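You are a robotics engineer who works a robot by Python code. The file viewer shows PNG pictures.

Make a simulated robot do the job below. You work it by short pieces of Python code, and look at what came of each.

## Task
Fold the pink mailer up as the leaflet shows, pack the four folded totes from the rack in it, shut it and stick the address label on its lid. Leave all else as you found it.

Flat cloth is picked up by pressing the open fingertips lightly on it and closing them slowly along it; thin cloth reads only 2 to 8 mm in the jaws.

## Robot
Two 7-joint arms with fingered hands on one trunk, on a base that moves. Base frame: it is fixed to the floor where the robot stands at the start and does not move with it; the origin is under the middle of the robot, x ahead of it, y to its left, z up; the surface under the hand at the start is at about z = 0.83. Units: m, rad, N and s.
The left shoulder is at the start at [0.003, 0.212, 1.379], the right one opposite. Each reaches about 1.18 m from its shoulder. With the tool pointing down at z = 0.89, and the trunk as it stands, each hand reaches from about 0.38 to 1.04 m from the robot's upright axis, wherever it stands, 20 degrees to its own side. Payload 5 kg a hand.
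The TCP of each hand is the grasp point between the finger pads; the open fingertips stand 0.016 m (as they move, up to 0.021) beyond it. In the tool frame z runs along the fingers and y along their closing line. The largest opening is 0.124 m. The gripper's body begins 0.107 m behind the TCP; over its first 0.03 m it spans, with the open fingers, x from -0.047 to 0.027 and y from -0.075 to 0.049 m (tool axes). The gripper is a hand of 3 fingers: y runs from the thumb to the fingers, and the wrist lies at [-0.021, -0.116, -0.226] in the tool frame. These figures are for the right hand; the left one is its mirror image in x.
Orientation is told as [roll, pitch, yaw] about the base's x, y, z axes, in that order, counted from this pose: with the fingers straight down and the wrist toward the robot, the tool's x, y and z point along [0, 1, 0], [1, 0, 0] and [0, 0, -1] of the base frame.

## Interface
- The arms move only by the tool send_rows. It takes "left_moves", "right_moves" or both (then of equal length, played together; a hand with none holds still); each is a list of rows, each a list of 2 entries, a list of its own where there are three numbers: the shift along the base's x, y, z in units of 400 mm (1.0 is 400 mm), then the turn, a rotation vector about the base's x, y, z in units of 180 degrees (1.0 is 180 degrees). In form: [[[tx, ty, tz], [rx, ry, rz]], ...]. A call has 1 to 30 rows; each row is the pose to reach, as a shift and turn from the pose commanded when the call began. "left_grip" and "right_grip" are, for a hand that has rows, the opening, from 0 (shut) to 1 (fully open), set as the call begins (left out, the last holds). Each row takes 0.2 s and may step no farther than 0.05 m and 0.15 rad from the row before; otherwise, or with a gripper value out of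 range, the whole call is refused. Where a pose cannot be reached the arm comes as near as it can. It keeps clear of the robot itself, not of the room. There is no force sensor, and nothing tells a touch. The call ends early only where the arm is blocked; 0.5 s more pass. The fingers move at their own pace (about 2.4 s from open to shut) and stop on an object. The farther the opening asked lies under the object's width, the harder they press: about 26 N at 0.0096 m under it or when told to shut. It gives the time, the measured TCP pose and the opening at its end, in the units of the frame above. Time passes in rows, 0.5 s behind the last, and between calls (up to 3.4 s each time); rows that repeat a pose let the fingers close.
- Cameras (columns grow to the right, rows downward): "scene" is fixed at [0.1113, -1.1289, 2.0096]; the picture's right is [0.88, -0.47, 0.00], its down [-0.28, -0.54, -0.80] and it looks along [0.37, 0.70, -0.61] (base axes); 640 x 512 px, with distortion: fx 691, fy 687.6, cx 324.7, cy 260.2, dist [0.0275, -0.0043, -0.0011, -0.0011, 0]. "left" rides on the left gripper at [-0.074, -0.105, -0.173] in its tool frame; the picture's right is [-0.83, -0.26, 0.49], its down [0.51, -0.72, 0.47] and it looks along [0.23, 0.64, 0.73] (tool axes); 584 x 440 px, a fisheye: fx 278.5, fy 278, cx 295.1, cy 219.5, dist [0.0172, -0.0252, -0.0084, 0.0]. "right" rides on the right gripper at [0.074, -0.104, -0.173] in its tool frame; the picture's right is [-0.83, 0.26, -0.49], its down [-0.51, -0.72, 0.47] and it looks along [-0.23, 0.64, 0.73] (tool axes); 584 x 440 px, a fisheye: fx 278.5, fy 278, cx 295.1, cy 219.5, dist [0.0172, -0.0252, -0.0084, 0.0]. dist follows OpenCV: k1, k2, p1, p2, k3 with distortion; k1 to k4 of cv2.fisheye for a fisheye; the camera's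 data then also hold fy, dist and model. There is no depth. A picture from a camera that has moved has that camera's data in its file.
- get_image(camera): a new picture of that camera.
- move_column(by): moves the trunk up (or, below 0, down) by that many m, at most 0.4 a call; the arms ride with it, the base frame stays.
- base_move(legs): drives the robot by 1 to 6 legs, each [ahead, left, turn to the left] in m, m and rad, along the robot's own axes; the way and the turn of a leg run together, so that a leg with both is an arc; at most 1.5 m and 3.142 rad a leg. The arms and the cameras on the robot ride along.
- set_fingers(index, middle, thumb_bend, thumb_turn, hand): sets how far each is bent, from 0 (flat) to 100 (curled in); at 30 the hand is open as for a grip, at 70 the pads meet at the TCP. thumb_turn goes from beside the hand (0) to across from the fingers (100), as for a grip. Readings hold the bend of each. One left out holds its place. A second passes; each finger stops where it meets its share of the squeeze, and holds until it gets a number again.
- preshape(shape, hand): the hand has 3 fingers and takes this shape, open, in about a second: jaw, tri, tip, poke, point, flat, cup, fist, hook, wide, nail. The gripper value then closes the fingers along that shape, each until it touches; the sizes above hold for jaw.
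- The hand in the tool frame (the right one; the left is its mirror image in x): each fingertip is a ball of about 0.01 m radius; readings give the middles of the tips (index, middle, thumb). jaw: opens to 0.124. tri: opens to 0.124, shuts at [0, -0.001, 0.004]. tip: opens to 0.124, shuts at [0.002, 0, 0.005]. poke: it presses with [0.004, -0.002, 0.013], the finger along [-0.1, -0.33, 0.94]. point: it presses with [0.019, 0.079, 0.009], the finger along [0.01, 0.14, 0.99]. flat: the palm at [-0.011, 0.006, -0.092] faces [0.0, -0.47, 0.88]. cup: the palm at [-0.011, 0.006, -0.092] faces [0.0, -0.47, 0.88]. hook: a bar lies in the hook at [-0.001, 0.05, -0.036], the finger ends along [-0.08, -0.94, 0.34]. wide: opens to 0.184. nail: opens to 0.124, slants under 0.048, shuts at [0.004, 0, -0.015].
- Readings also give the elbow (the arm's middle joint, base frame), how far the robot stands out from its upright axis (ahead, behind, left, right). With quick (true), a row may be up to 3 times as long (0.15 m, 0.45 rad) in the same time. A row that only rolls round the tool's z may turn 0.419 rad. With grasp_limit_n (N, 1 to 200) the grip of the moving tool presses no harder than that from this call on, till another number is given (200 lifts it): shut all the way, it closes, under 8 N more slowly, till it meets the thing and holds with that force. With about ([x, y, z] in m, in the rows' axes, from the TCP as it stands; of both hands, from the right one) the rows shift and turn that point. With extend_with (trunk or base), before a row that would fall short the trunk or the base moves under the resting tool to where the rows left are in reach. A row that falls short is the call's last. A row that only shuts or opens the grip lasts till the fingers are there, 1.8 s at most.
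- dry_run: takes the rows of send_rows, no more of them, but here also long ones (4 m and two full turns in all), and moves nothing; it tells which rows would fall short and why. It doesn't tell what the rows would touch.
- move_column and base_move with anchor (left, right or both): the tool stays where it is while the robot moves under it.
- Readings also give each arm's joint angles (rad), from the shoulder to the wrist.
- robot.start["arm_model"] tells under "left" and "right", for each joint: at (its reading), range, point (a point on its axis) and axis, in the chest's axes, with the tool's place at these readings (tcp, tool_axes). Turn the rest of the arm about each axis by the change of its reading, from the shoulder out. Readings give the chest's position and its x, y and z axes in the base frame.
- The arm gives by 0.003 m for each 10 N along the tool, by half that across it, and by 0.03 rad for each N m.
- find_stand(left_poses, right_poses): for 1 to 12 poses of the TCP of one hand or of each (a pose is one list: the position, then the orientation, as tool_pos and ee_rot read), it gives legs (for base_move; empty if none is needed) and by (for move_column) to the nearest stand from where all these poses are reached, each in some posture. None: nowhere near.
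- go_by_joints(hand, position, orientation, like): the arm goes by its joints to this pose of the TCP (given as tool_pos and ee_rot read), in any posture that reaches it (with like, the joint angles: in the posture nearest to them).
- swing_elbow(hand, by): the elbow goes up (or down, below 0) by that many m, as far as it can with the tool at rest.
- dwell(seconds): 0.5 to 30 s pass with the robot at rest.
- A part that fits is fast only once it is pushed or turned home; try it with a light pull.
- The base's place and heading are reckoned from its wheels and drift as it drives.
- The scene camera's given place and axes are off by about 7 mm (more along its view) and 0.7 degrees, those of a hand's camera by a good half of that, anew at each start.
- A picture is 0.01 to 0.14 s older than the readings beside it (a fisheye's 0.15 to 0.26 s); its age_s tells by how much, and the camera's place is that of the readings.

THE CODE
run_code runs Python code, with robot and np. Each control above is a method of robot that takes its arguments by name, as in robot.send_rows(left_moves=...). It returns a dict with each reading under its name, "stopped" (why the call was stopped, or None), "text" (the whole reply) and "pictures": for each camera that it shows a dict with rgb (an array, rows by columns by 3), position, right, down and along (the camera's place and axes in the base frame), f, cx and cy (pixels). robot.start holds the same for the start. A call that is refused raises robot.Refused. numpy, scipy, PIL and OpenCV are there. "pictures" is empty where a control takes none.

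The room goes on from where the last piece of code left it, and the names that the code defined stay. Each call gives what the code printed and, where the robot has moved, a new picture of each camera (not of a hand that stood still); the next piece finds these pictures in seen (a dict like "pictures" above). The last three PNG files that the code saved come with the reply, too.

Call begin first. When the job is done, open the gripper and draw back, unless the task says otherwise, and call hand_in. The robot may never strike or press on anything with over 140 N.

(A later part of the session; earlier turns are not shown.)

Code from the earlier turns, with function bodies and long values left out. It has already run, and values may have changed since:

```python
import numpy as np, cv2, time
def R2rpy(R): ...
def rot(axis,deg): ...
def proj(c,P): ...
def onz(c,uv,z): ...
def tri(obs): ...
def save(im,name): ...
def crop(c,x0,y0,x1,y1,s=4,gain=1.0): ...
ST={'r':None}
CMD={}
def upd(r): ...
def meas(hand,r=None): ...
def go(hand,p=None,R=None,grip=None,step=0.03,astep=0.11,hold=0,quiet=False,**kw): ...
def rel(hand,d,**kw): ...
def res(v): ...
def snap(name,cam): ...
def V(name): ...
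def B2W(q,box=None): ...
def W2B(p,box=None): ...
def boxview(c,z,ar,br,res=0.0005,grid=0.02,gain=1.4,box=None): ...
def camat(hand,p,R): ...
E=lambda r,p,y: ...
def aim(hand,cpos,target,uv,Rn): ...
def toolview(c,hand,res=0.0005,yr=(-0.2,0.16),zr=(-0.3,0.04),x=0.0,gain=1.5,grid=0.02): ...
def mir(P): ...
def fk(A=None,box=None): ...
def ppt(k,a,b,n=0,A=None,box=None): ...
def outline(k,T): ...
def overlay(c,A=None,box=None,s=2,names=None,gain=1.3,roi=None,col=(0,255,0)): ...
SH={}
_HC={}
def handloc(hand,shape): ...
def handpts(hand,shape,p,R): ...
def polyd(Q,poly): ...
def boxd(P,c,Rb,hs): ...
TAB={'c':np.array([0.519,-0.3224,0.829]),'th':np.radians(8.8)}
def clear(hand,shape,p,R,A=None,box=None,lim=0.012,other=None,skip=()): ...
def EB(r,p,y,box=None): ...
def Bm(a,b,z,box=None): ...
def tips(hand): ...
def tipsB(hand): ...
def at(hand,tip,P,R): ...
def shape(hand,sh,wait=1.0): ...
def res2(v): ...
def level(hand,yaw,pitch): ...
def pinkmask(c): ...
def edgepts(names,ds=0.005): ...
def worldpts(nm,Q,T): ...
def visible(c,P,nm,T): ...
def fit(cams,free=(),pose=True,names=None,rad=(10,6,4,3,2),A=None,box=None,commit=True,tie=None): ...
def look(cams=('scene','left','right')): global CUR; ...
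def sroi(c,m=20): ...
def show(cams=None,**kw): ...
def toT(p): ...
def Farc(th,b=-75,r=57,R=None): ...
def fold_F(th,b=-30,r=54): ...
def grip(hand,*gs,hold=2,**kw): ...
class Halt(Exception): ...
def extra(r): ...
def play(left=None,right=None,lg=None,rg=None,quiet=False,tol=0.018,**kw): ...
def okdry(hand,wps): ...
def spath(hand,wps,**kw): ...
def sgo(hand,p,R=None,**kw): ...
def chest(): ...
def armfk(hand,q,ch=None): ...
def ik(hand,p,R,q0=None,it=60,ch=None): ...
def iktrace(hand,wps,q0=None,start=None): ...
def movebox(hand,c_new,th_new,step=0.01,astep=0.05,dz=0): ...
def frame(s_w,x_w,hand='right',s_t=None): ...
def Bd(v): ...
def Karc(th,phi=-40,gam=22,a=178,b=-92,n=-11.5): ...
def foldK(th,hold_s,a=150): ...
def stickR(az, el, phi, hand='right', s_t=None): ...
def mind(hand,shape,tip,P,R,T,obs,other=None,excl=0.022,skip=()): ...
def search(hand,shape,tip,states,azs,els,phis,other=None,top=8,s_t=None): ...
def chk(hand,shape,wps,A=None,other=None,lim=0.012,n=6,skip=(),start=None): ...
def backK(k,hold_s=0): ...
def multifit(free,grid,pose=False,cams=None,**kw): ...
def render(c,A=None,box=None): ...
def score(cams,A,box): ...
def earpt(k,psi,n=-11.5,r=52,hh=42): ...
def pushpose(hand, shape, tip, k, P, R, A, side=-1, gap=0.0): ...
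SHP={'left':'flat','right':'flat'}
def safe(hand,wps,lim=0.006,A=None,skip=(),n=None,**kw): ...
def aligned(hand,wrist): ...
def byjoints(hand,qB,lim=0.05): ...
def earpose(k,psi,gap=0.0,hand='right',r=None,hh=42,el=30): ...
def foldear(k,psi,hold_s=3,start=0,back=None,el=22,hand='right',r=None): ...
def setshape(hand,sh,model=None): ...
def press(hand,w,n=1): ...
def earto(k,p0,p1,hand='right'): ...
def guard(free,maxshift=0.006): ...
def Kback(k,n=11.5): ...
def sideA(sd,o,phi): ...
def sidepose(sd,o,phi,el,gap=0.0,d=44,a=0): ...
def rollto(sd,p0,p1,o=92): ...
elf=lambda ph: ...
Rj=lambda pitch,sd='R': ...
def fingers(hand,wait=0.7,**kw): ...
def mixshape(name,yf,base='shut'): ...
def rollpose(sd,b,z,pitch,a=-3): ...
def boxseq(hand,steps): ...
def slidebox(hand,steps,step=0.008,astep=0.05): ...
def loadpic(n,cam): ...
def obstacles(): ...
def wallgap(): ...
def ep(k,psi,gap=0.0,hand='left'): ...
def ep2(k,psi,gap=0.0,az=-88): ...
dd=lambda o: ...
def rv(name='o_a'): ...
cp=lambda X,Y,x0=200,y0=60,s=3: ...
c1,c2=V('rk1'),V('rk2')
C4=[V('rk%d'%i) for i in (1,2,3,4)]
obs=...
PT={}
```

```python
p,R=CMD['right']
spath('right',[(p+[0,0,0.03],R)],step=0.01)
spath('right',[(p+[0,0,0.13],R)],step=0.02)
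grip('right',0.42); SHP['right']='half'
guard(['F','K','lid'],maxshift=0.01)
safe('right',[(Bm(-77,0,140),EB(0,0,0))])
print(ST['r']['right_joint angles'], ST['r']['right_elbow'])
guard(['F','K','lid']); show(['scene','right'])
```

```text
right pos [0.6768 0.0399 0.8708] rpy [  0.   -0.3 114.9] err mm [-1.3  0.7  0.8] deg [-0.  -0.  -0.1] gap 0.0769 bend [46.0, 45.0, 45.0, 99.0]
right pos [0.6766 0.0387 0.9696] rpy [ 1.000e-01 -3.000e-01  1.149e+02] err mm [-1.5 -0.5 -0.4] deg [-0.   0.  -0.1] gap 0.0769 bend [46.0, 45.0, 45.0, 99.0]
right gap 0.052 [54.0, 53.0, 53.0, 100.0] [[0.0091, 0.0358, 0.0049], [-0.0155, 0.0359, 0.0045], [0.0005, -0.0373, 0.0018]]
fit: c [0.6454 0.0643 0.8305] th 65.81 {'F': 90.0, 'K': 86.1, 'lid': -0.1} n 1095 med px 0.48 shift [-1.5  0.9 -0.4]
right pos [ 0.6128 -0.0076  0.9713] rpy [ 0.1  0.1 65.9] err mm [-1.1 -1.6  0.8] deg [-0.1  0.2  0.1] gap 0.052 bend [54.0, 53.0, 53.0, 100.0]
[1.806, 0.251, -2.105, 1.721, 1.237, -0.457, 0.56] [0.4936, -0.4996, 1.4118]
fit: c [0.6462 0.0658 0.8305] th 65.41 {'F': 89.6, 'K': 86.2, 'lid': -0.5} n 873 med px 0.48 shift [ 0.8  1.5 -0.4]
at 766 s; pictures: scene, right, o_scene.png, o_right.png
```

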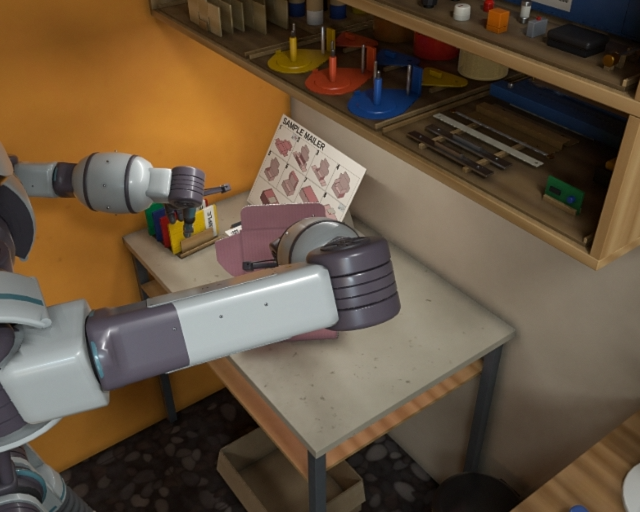

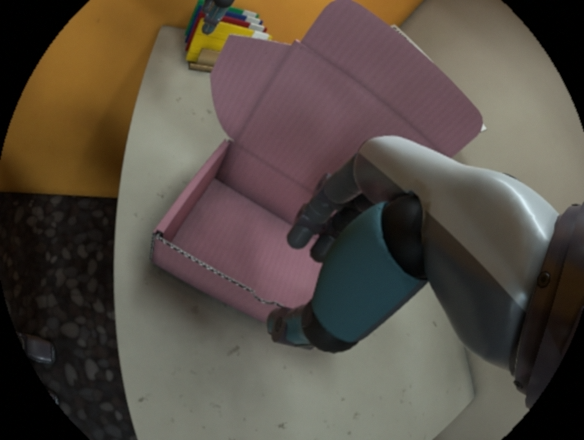

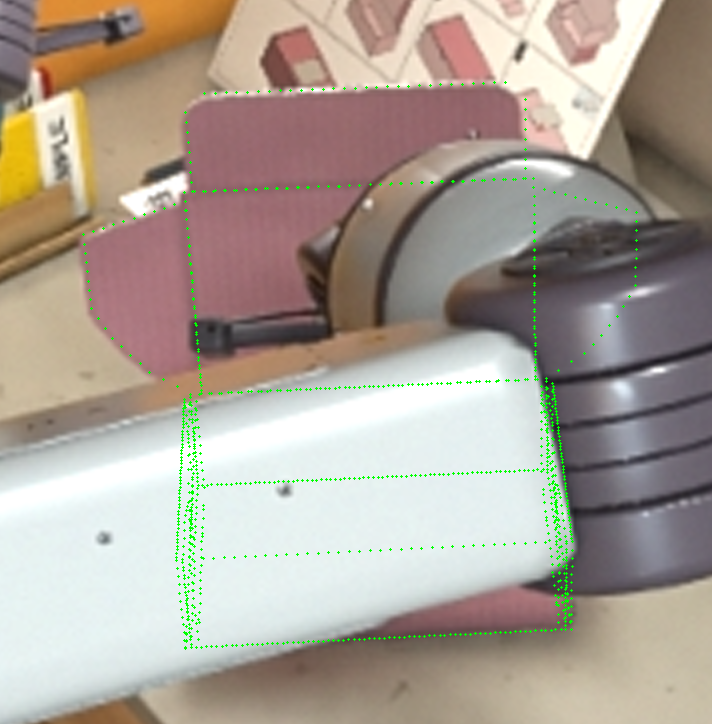

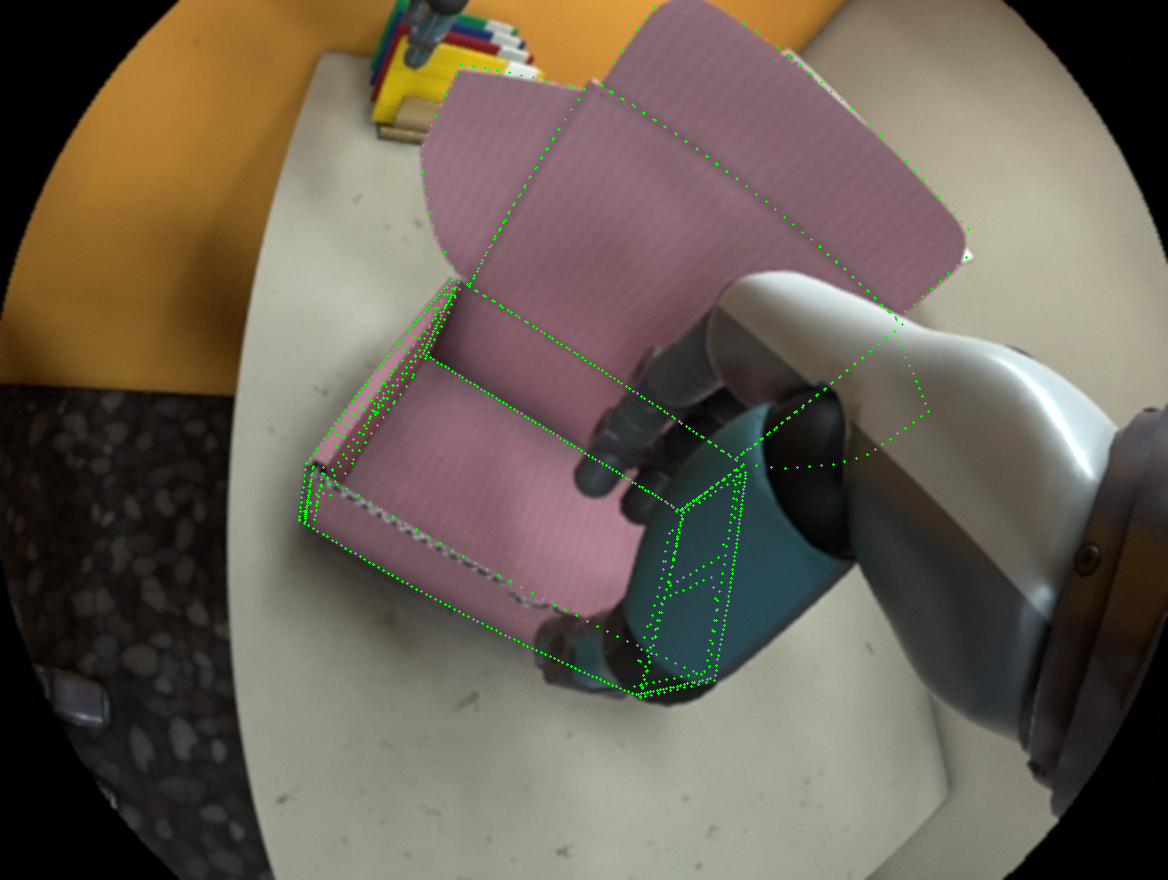

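```python
sgo('right',Bm(-77,0,42),EB(0,0,0),step=0.02)
grip('right',0.25,0.1,0.0)
steps=[((0.650,0.02),52),((0.655,-0.04),30),((0.657,-0.10),5)]
for xy,h in steps:
    b_={'c':np.array([*xy,0.8305]),'th':np.radians(h)}; print(clear('left','half',*meas('left'),box=b_,lim=0.04))
slidebox('right',steps)
guard(['F','K','lid'],maxshift=0.02); show(['scene','right'])
```

```text
right pos [ 0.6132 -0.0071  0.8731] rpy [ 0.1  0.1 65.5] err mm [-1.  -2.8  0.6] deg [-0.   0.1  0.1] gap 0.052 bend [54.0, 53.0, 53.0, 100.0]
right gap 0.0 [70.0, 70.0, 70.0, 100.0] [[0.0086, 0.0089, 0.0057], [-0.0149, 0.0099, 0.0055], [-0.0006, -0.0081, 0.0028]]
{'rack': (35.7, 'middle')}
{'rack': (35.7, 'middle')}
{'rack': (35.7, 'middle')}
right pos [ 0.579  -0.1076  0.873 ] rpy [ 0.4 -0.2  5.2] err mm [-1.3 -0.9  0.5] deg [ 0.4 -0.1  0.2] gap 0.0 bend [70.0, 70.0, 70.0, 100.0]
fit: c [ 0.6547 -0.0932  0.8305] th 10.18 {'F': 87.5, 'K': 85.1, 'lid': 1.2} n 1244 med px 0.48 shift [-2.3  6.8  5.2]
box moved
Traceback (most recent call last):
  File "code123", line 7, in <module>
    guard(['F','K','lid'],maxshift=0.02); show(['scene','right'])
    ~~~~~^^^^^^^^^^^^^^^^^^^^^^^^^^^^^^^
  File "code61", line 4, in guard
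    if np.linalg.norm(BOX['c']-c0)>maxshift or abs(BOX['th']-t0)>0.035: print('box moved'); show(); raise Halt()
                                                                                                    ^^^^^^^^^^^^
Halt
at 777 s; pictures: scene, right, o_scene.png, o_left.png, o_right.png
```

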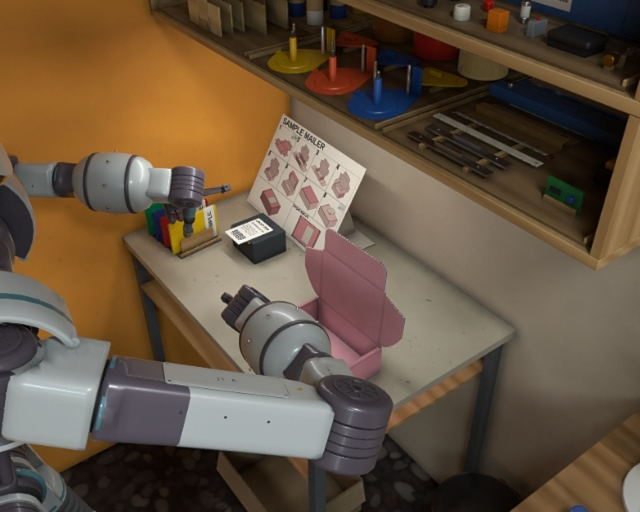

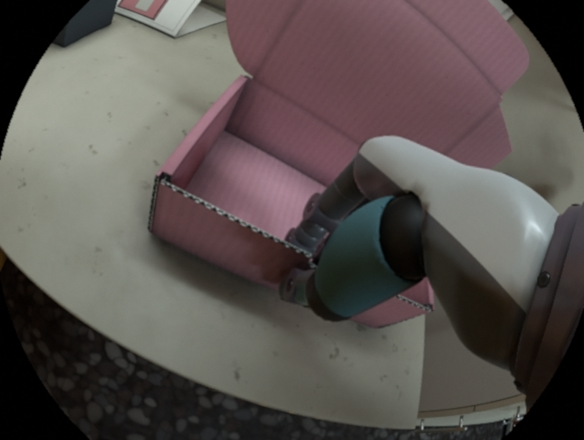

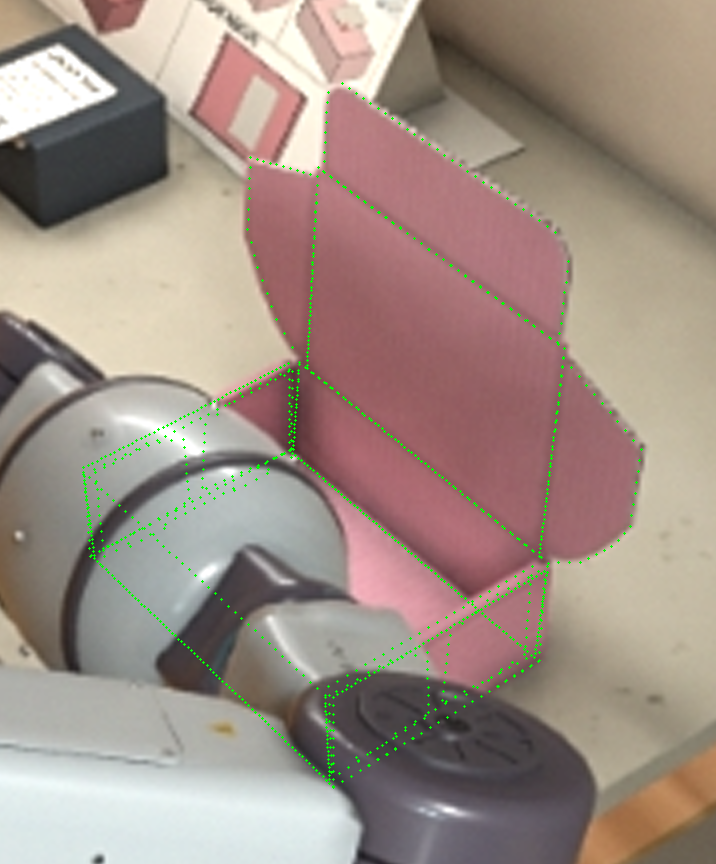

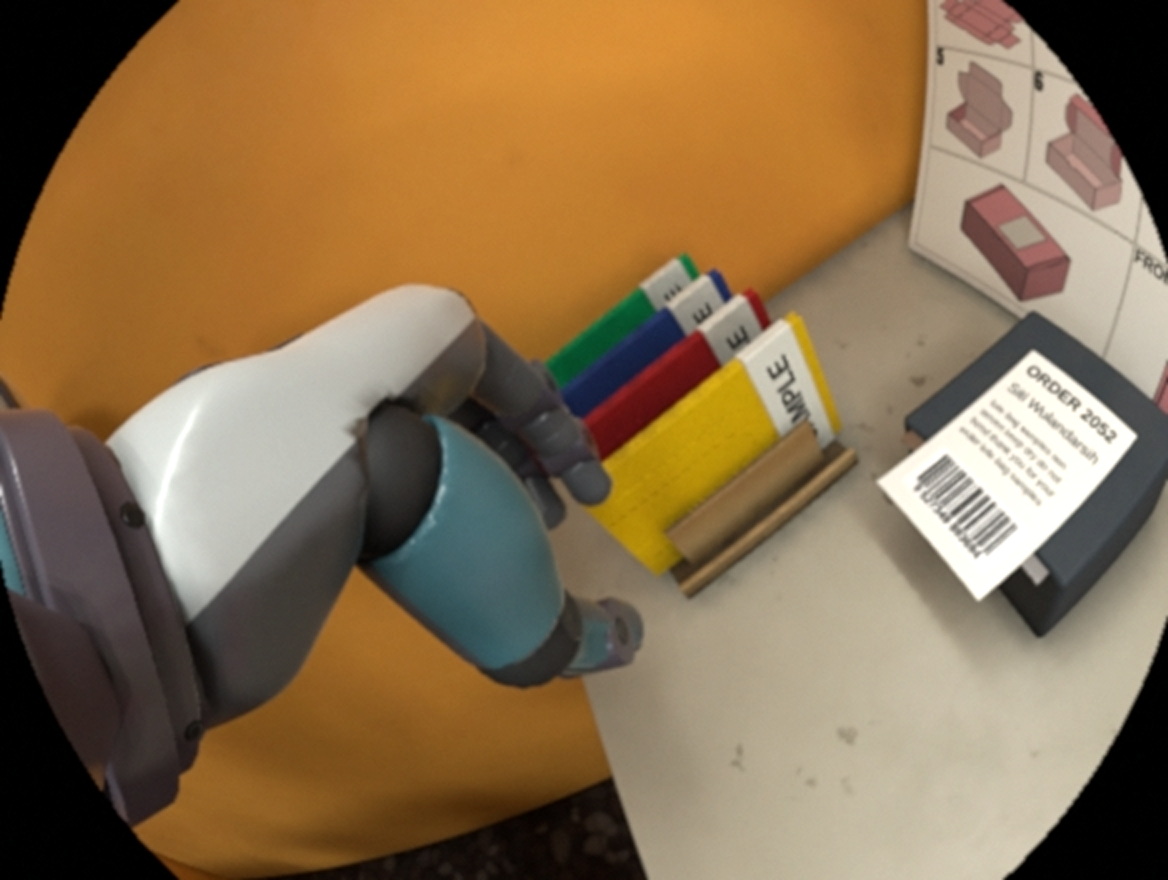

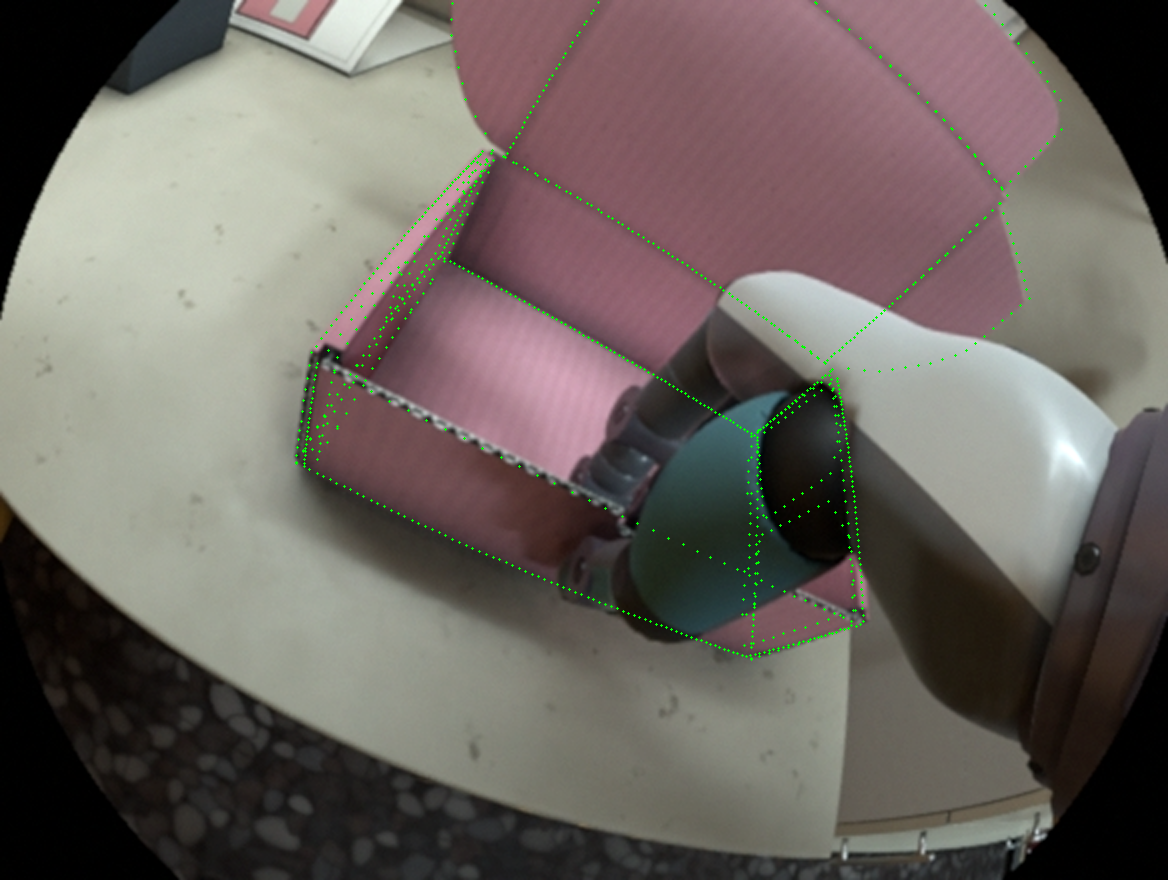

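```python
grip('right',0.2,0.42); rel('right',[0,0,0.11],step=0.02)
for c,pts in zip(C4,[[(0,973),(270,890)],[(60,1135),(410,947)],[(410,1138),(543,1005)],[(0,1103),(320,990)]]):
    print([toT(onz(c,cp(*q),0.0)[0]) for q in pts])
for c,pts in zip(C4,[[(520,348),(835,160)],[(253,660),(300,622),(620,335),(885,85)],[(243,665),(585,245),(688,135)],[(560,268),(762,130)]]):
    print([toT(onz(c,cp(*q),0.8305)[0]) for q in pts])
wobs=aim('right',Bm(-60,-330,250),Bm(0,0,40),(215,215),EB(0,-15,70))
print(wobs[0].round(3),np.degrees(R2rpy(wobs[1])).round(0),W2B(wobs[0]),clear('right','half',*wobs,lim=0.05))
wr=[(Bm(-110,-160,190),EB(0,-5,30)),wobs]
iktrace('right',wr); okdry('right',wr)
```

```text
right gap 0.0502 [53.0, 54.0, 55.0, 100.0] [[0.0089, 0.0346, 0.0049], [-0.0164, 0.0345, 0.0053], [-0.0006, -0.0365, 0.0033]]
right pos [ 0.5792 -0.1071  0.9821] rpy [ 0.3 -0.2  5.1] err mm [-1.1 -0.4 -0.4] deg [ 0.4 -0.1  0.1] gap 0.0502 bend [53.0, 54.0, 55.0, 100.0]
[array([-1090.2,   983.1,  -830.5]), array([-445.3,  973.7, -830.5])]
[array([-1038.2,   991.3,  -830.5]), array([-272.2,  981.3, -830.5])]
[array([-360.3,  974.9, -830.5]), array([ -97.8,  978.2, -830.5])]
[array([-1123.1,   970.9,  -830.5]), array([-402.8,  969.9, -830.5])]
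[array([235.7, 971.3,   0. ]), array([470.5, 969. ,   0. ])]
[array([  7.6, 975.9,   0. ]), array([ 39.3, 975.2,   0. ]), array([261.2, 976.8,   0. ]), array([525.2, 971.5,   0. ])]
[array([ 20.5, 972. ,   0. ]), array([358.2, 983. ,   0. ]), array([492.4, 971.6,   0. ])]
[array([279. , 973.2,   0. ]), array([452.3, 971. ,   0. ])]
[ 0.731 -0.268  0.96 ] [  5. -24.  84.] [ 0.0441463  -0.18537755  0.12975486] {'lid': (32.9, 'middle'), 'T': (44.1, 'middle'), 'wR': (4.4, 'middle')}
  q [ 1.64  0.93 -1.86  2.19  0.78 -0.76  0.89] err 0.000 margin 0.32 elbow [ 0.33 -0.77  1.35] wrist [ 0.49 -0.37  1.23]
  q [ 1.29  0.7  -1.47  1.31  2.43 -0.89 -1.38] err 0.000 margin 0.41 elbow [ 0.38 -0.69  1.23] wrist [ 0.75 -0.47  1.12]
at 782 s; pictures: scene, right
```

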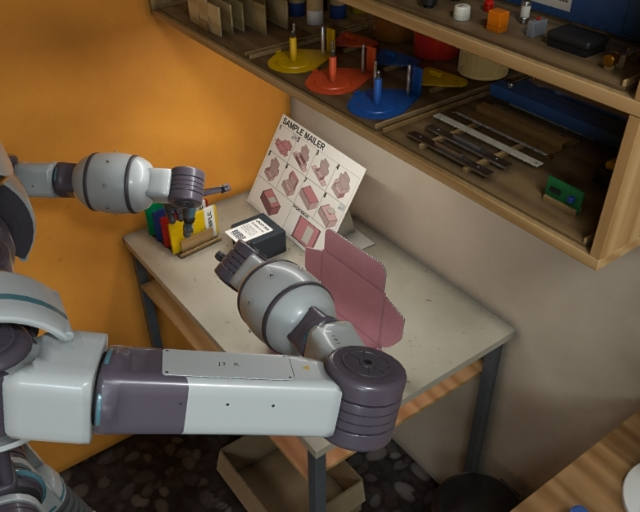

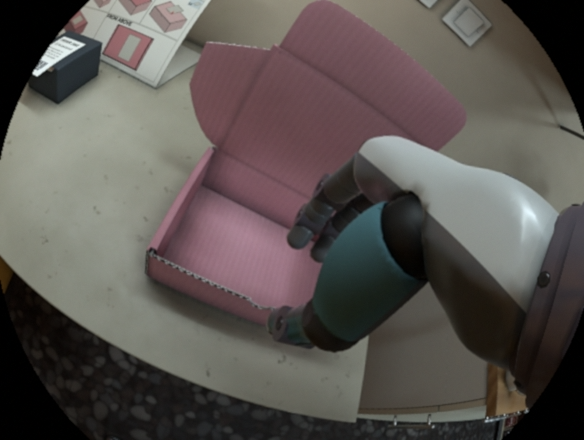

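```python
wobs=aim('right',Bm(-130,-370,270),Bm(0,0,50),(205,205),EB(0,-10,45))
print(wobs[0].round(3),np.degrees(R2rpy(wobs[1])).round(0),W2B(wobs[0]),clear('right','half',*wobs,lim=0.05))
wr=[(Bm(-95,-160,170),EB(0,-5,20)),wobs]
iktrace('right',wr)
safe('right',wr); print(ST['r']['right_elbow'],ST['r']['right_joint angles'])
r=upd(robot.swing_elbow(hand='right',by=-0.2)); print(ST['r']['right_elbow'],ST['r']['right_joint angles'])
guard(['F','K','lid'],maxshift=0.01); show(['scene','right'])
```

```text
[ 0.697 -0.341  0.974] [ 13. -24.  64.] [-0.00270955 -0.25179517  0.14332814] {}
  q [ 1.58  0.89 -1.83  2.18  0.64 -0.89  1.11] err 0.000 margin 0.34 elbow [ 0.35 -0.76  1.33] wrist [ 0.48 -0.35  1.21]
  q [ 1.82  0.78 -2.35  1.53  0.29  0.59  1.29] err 0.000 margin 0.04 elbow [ 0.38 -0.73  1.4 ] wrist [ 0.68 -0.55  1.12]
right pos [ 0.6945 -0.3418  0.9747] rpy [ 13.3 -24.   63.5] err mm [-2.  -0.3  0.9] deg [-0.2 -0.  -0.1] gap 0.0505 bend [53.0, 53.0, 55.0, 100.0]
[0.3899, -0.7088, 1.4225] [1.892, 0.735, -2.48, 1.534, 0.468, 0.618, 1.164]
[0.2989, -0.7636, 1.2178] [1.145, 0.911, -1.309, 1.531, -0.84, 0.733, 2.079]
fit: c [ 0.6554 -0.0944  0.8305] th 10.68 {'F': 88.5, 'K': 85.8, 'lid': 0.7} n 1963 med px 0.45 shift [ 0.7 -1.2  0.5]
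at 789 s; pictures: scene, right, o_scene.png, o_right.png
```

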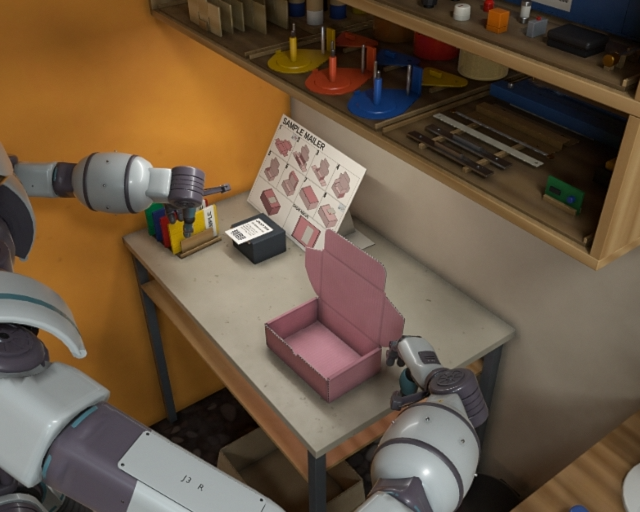

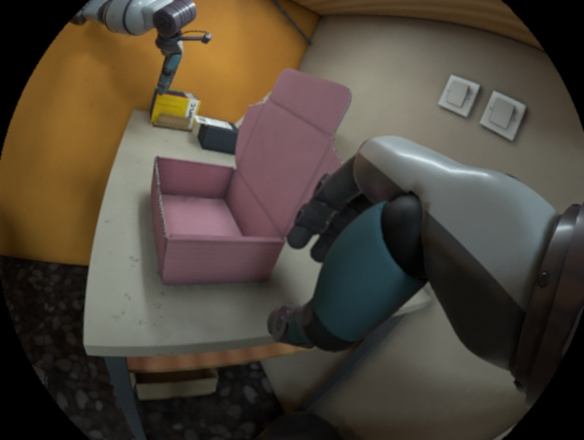

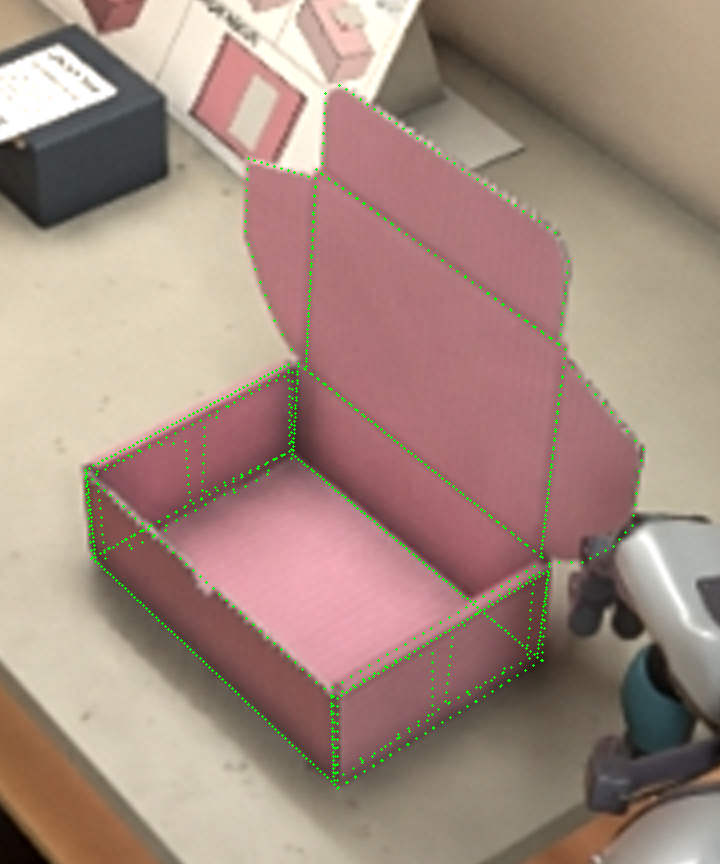

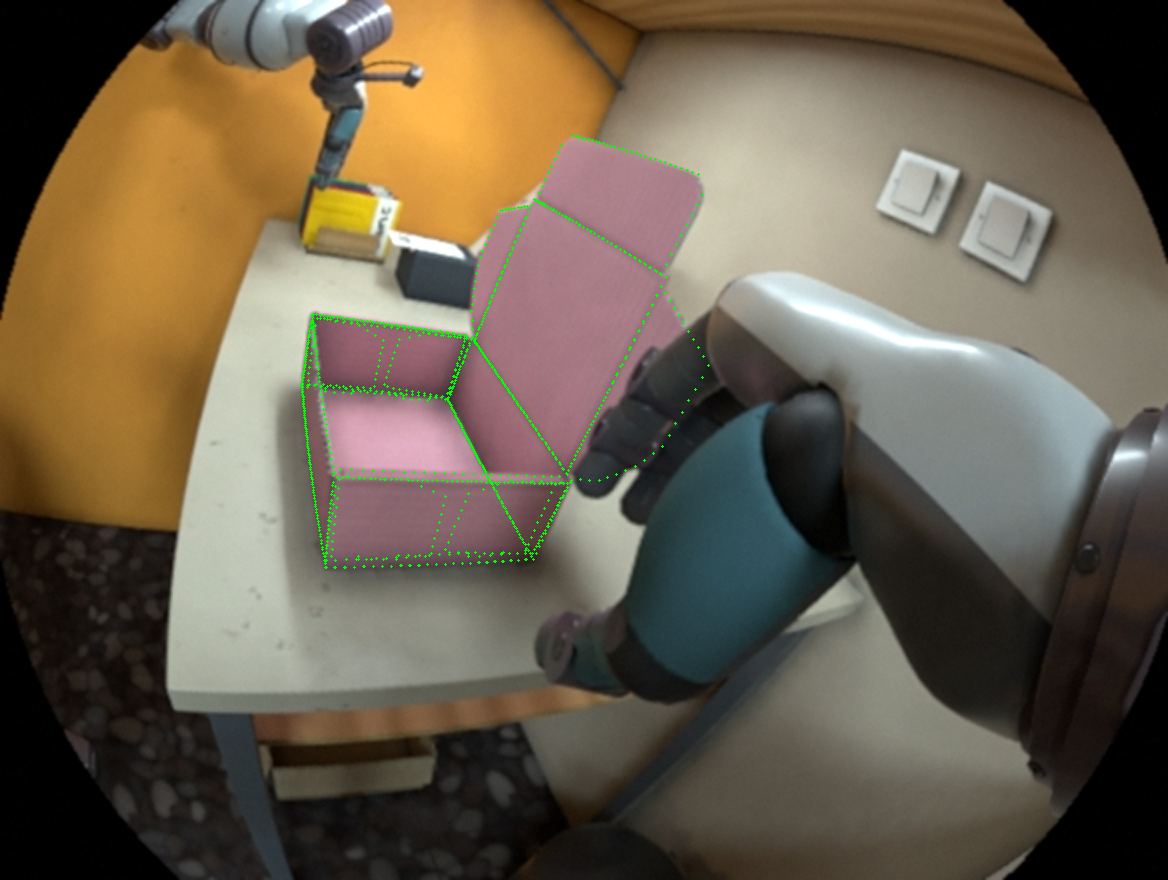

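```python
TH_T=13.1
TOT={n:B2W(np.array([u,v,106.5])/1000,TAB) for n,(u,v) in dict(Y=(155,802),R=(151.6,843.5),B=(148.3,885),G=(144.5,927)).items()}
RT=rot('z',TH_T)
def totebox(n): return (TOT[n]-[0,0,0.05],RT,np.array([0.077,0.0035,0.05]))
def totegrasp(n,pitch=-7,lean=0,depth=12,dx=0,dy=0,up=0):
    R=RT@rot('y',-lean)@E(0,pitch,90)
    P=TOT[n]+RT@np.array([dx,dy,-depth+up])/1000
    return at('left',(-1.5,0,4.3),P,R)
def toteover(c,names='YRBG',s=3,roi=(200,60,584,440)):
    im=crop(c,*roi,s=s,gain=1.3).copy()
    for n in names:
        ce,Rr,hs=totebox(n)
        for sy in (-1,1):
            Q=np.array([[-1,sy,-1],[-1,sy,1],[1,sy,1],[1,sy,-1]])*hs@Rr.T+ce
            Q=np.vstack([np.linspace(Q[i],Q[i+1],25) for i in range(3)])
            for u,v in (proj(c,Q)-roi[:2]+0.5)*s-0.5: cv2.circle(im,(int(u),int(v)),1,(255,0,255),-1)
    return im
def lerpshape(name,g):
    out={}
    for f in ('index','middle','thumb'):
        A_,B_=np.array(SH['shut'][f],float),np.array(SH['half'][f],float); out[f]=[tuple(x) for x in A_+(B_-A_)*g/0.5]
    SH[name]=out
    for h_ in ('left','right'): _HC.pop((h_,name),None)
lerpshape('g06',0.06); lerpshape('g16',0.16); lerpshape('g30',0.30)
def toteclear(shape,w,names):
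    P,r,nm=handpts('left',shape,*w); out={}
    for n in names: d=boxd(P,*totebox(n))-r; out[n]=(round(float(d.min())*1000,1),str(nm[d.argmin()]))
    out['wall']=round(float((0.976-W2B(P,TAB)[:,1]-r).min())*1000,1); return out
for n,nx,pt in (('Y','YR',-8),('Y','YR',-12),('B','BG',-10),('G','G',-25),('G','G',-20)): print(n,pt,toteclear('g16',totegrasp(n,pt,dy=-2),nx))
for lean in (0,15):
    for n in 'YG':
        pt=-10 if n=='Y' else -25
        w=[totegrasp(n,pt,lean,up=125),totegrasp(n,pt,lean)]; print(n,lean,np.degrees(R2rpy(w[1][1])).round(0)); iktrace('left',w); print(okdry('left',w))
```

```text
Y -8 {'Y': (4.3, 'index'), 'R': (1.8, 'index'), 'wall': 117.7}
Y -12 {'Y': (4.1, 'index'), 'R': (3.4, 'index'), 'wall': 121.6}
B -10 {'B': (4.2, 'middle'), 'G': (3.1, 'index'), 'wall': 36.6}
G -25 {'G': (2.8, 'middle'), 'wall': 10.8}
G -20 {'G': (3.5, 'middle'), 'wall': 5.1}
Y 0 [  0. -10. 103.]
  q [ 0.95  1.32 -0.95  1.75  0.69 -1.95  2.07] err 0.000 margin 0.04 elbow [0.15 0.47 1.29] wrist [0.57 0.34 1.26]
  q [ 1.06  1.27 -1.31  1.64  0.71 -1.75  2.24] err 0.000 margin 0.11 elbow [0.17 0.46 1.28] wrist [0.57 0.34 1.13]
True
G 0 [  0. -25. 103.]
  q [ 0.84  1.37 -0.94  1.64  0.43 -1.87  1.98] err 0.000 margin 0.06 elbow [0.12 0.48 1.3 ] wrist [0.55 0.41 1.21]
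  q [ 0.85  1.28 -1.14  1.5   0.42 -1.74  2.14] err 0.000 margin 0.17 elbow [0.15 0.46 1.26] wrist [0.55 0.41 1.08]
True
Y 15 [-15. -10. 106.]
  q [ 0.65  1.38 -0.7   1.89  0.58 -1.82  2.29] err 0.000 margin 0.08 elbow [0.11 0.48 1.3 ] wrist [0.52 0.33 1.24]
  q [ 0.63  1.3  -0.88  1.77  0.5  -1.68  2.42] err 0.000 margin 0.22 elbow [0.12 0.47 1.25] wrist [0.52 0.33 1.12]
True
G 15 [-16. -24. 110.]
  q [ 0.6   1.43 -0.75  1.74  0.39 -1.78  2.25] err 0.000 margin 0.08 elbow [0.09 0.49 1.31] wrist [0.51 0.4  1.2 ]
  q [ 0.55  1.3  -0.84  1.6   0.29 -1.68  2.37] err 0.000 margin 0.26 elbow [0.11 0.47 1.25] wrist [0.51 0.4  1.07]
True
at 789 s; pictures: scene
```

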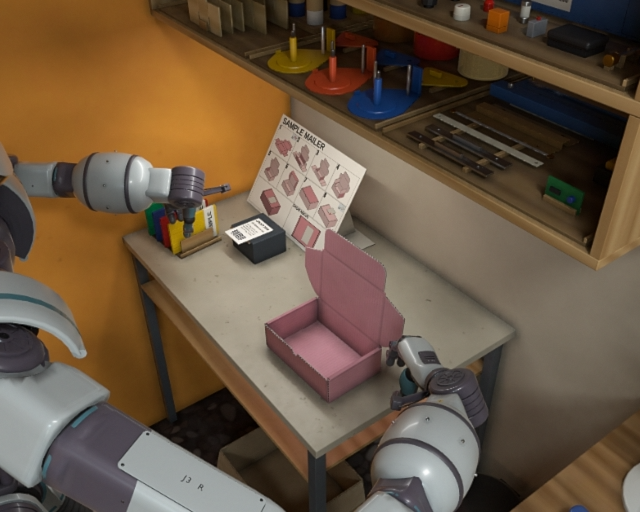

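```python
grip('left',0.25,0.16); SHP['left']='g16'
n='Y'
spath('left',[totegrasp(n,-10,up=65,dy=-30),totegrasp(n,-10,up=30,dy=-2)],step=0.02); wallgap(); upd(robot.dwell(seconds=0.5))
c=snap('h1','left'); save(toteover(c),'h1')
print(((tips('left')-TOT[n])@RT*1000).round(1), ST['r']['left_joint angles'])
c=snap('h2','right'); save(toteover(c,s=6,roi=(120,20,260,150)),'h2')
```

```text
left gap 0.0195 [64.0, 64.0, 64.0, 100.0] [[-0.0087, 0.0195, 0.0052], [0.0158, 0.0203, 0.0037], [-0.0003, -0.0216, 0.0041]]
left pos [0.5558 0.4889 0.9583] rpy [  0.2  -9.7 103.2] err mm [-0.5 -0.8 -0.9] deg [-0.3  0.1  0.1] gap 0.0211 bend [64.0, 64.0, 63.0, 100.0]
elbow [0.1426 0.4473 1.2034] wall gap 0.085
[[  9.7  16.7  19.3]
 [-14.8  17.2  21. ]
 [  1.4 -24.1  14.6]] [0.572, 1.169, -0.597, 1.686, 0.485, -1.92, 2.028]
at 795 s; pictures: scene, left, h1.png, h2.png
```

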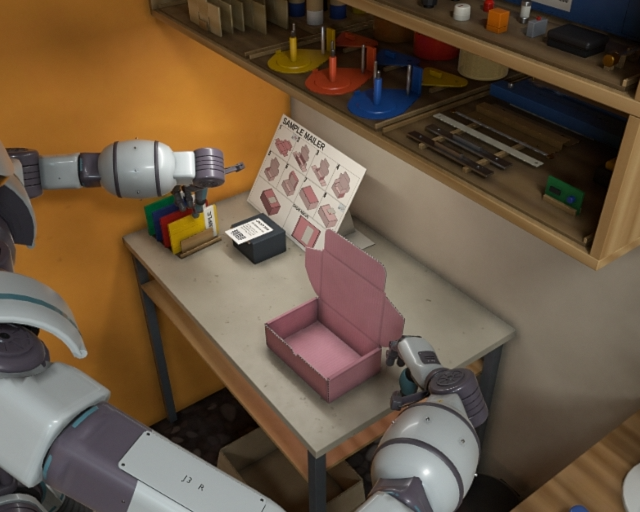

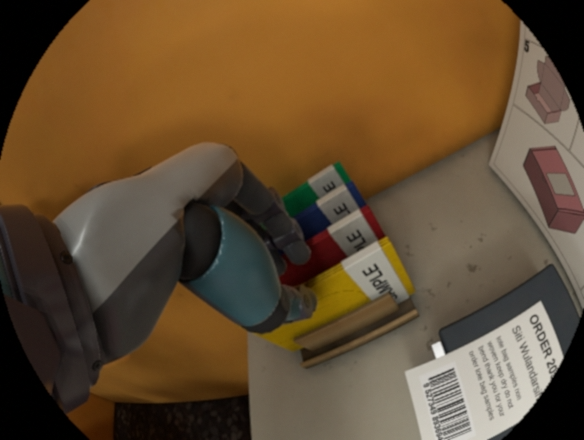

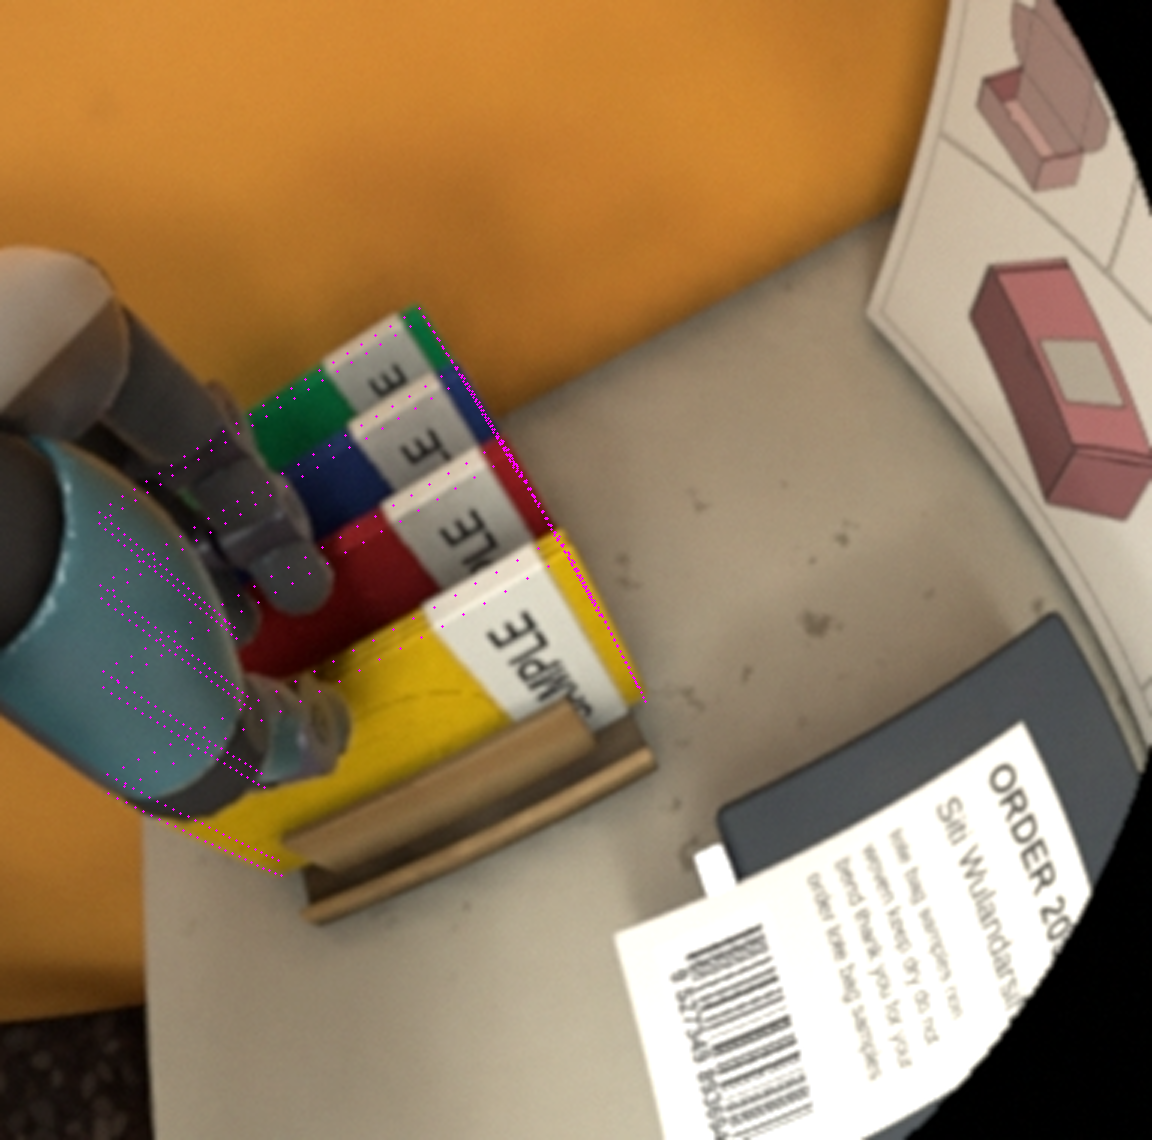

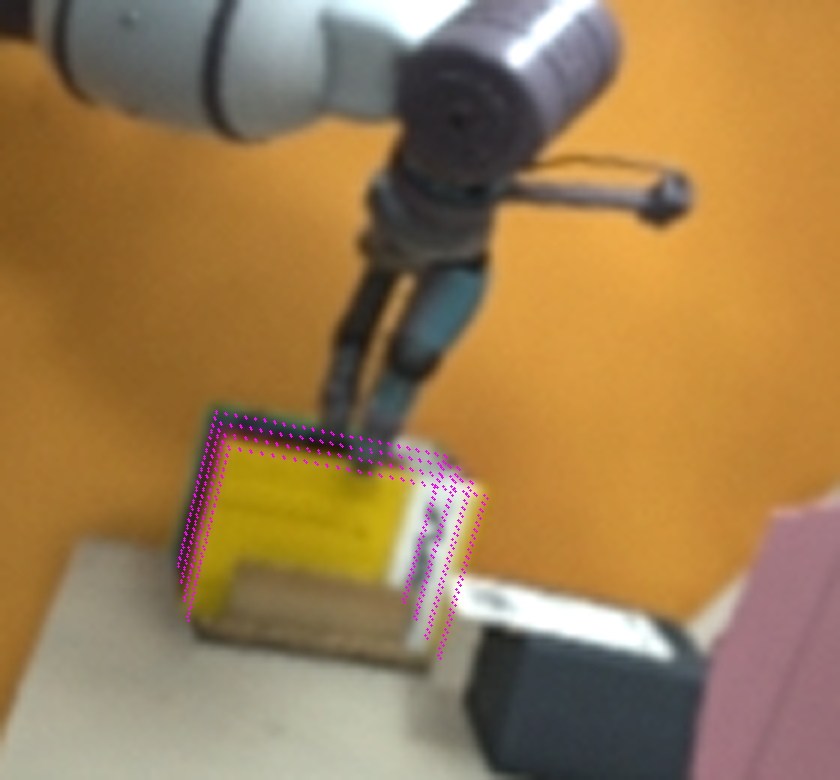

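```python
spath('left',[totegrasp(n,-10,up=22,dy=0),totegrasp(n,-10,up=0,dy=0)],step=0.006)
print(((tips('left')-TOT[n])@RT*1000).round(1))
c=snap('h1','left'); save(toteover(c),'h1')
go('left',grip=0.0,hold=5,grasp_limit_n=16); SHP['left']='g06'
print(((tips('left')-TOT[n])@RT*1000).round(1))
c=snap('h2','left'); save(toteover(c),'h2')
```

```text
left pos [0.5567 0.4891 0.9301] rpy [  0.3 -10.1 103.1] err mm [ 0.9 -2.6  0.9] deg [0.  0.3 0. ] gap 0.0205 bend [64.0, 65.0, 63.0, 100.0]
[[ 10.5  16.7  -8.7]
 [-14.5  15.3  -7.4]
 [  2.1 -24.1 -13.6]]
left pos [0.5561 0.4895 0.9293] rpy [  0.2  -9.6 103. ] err mm [ 0.3 -2.2  0.1] deg [-0.4  0.1 -0.1] gap 0.0043 bend [70.0, 69.0, 68.0, 100.0]
[[  9.5   9.2 -10.5]
 [-14.    8.8 -11. ]
 [  1.4 -14.8 -13.2]]
at 799 s; pictures: scene, left, h1.png, h2.png
```

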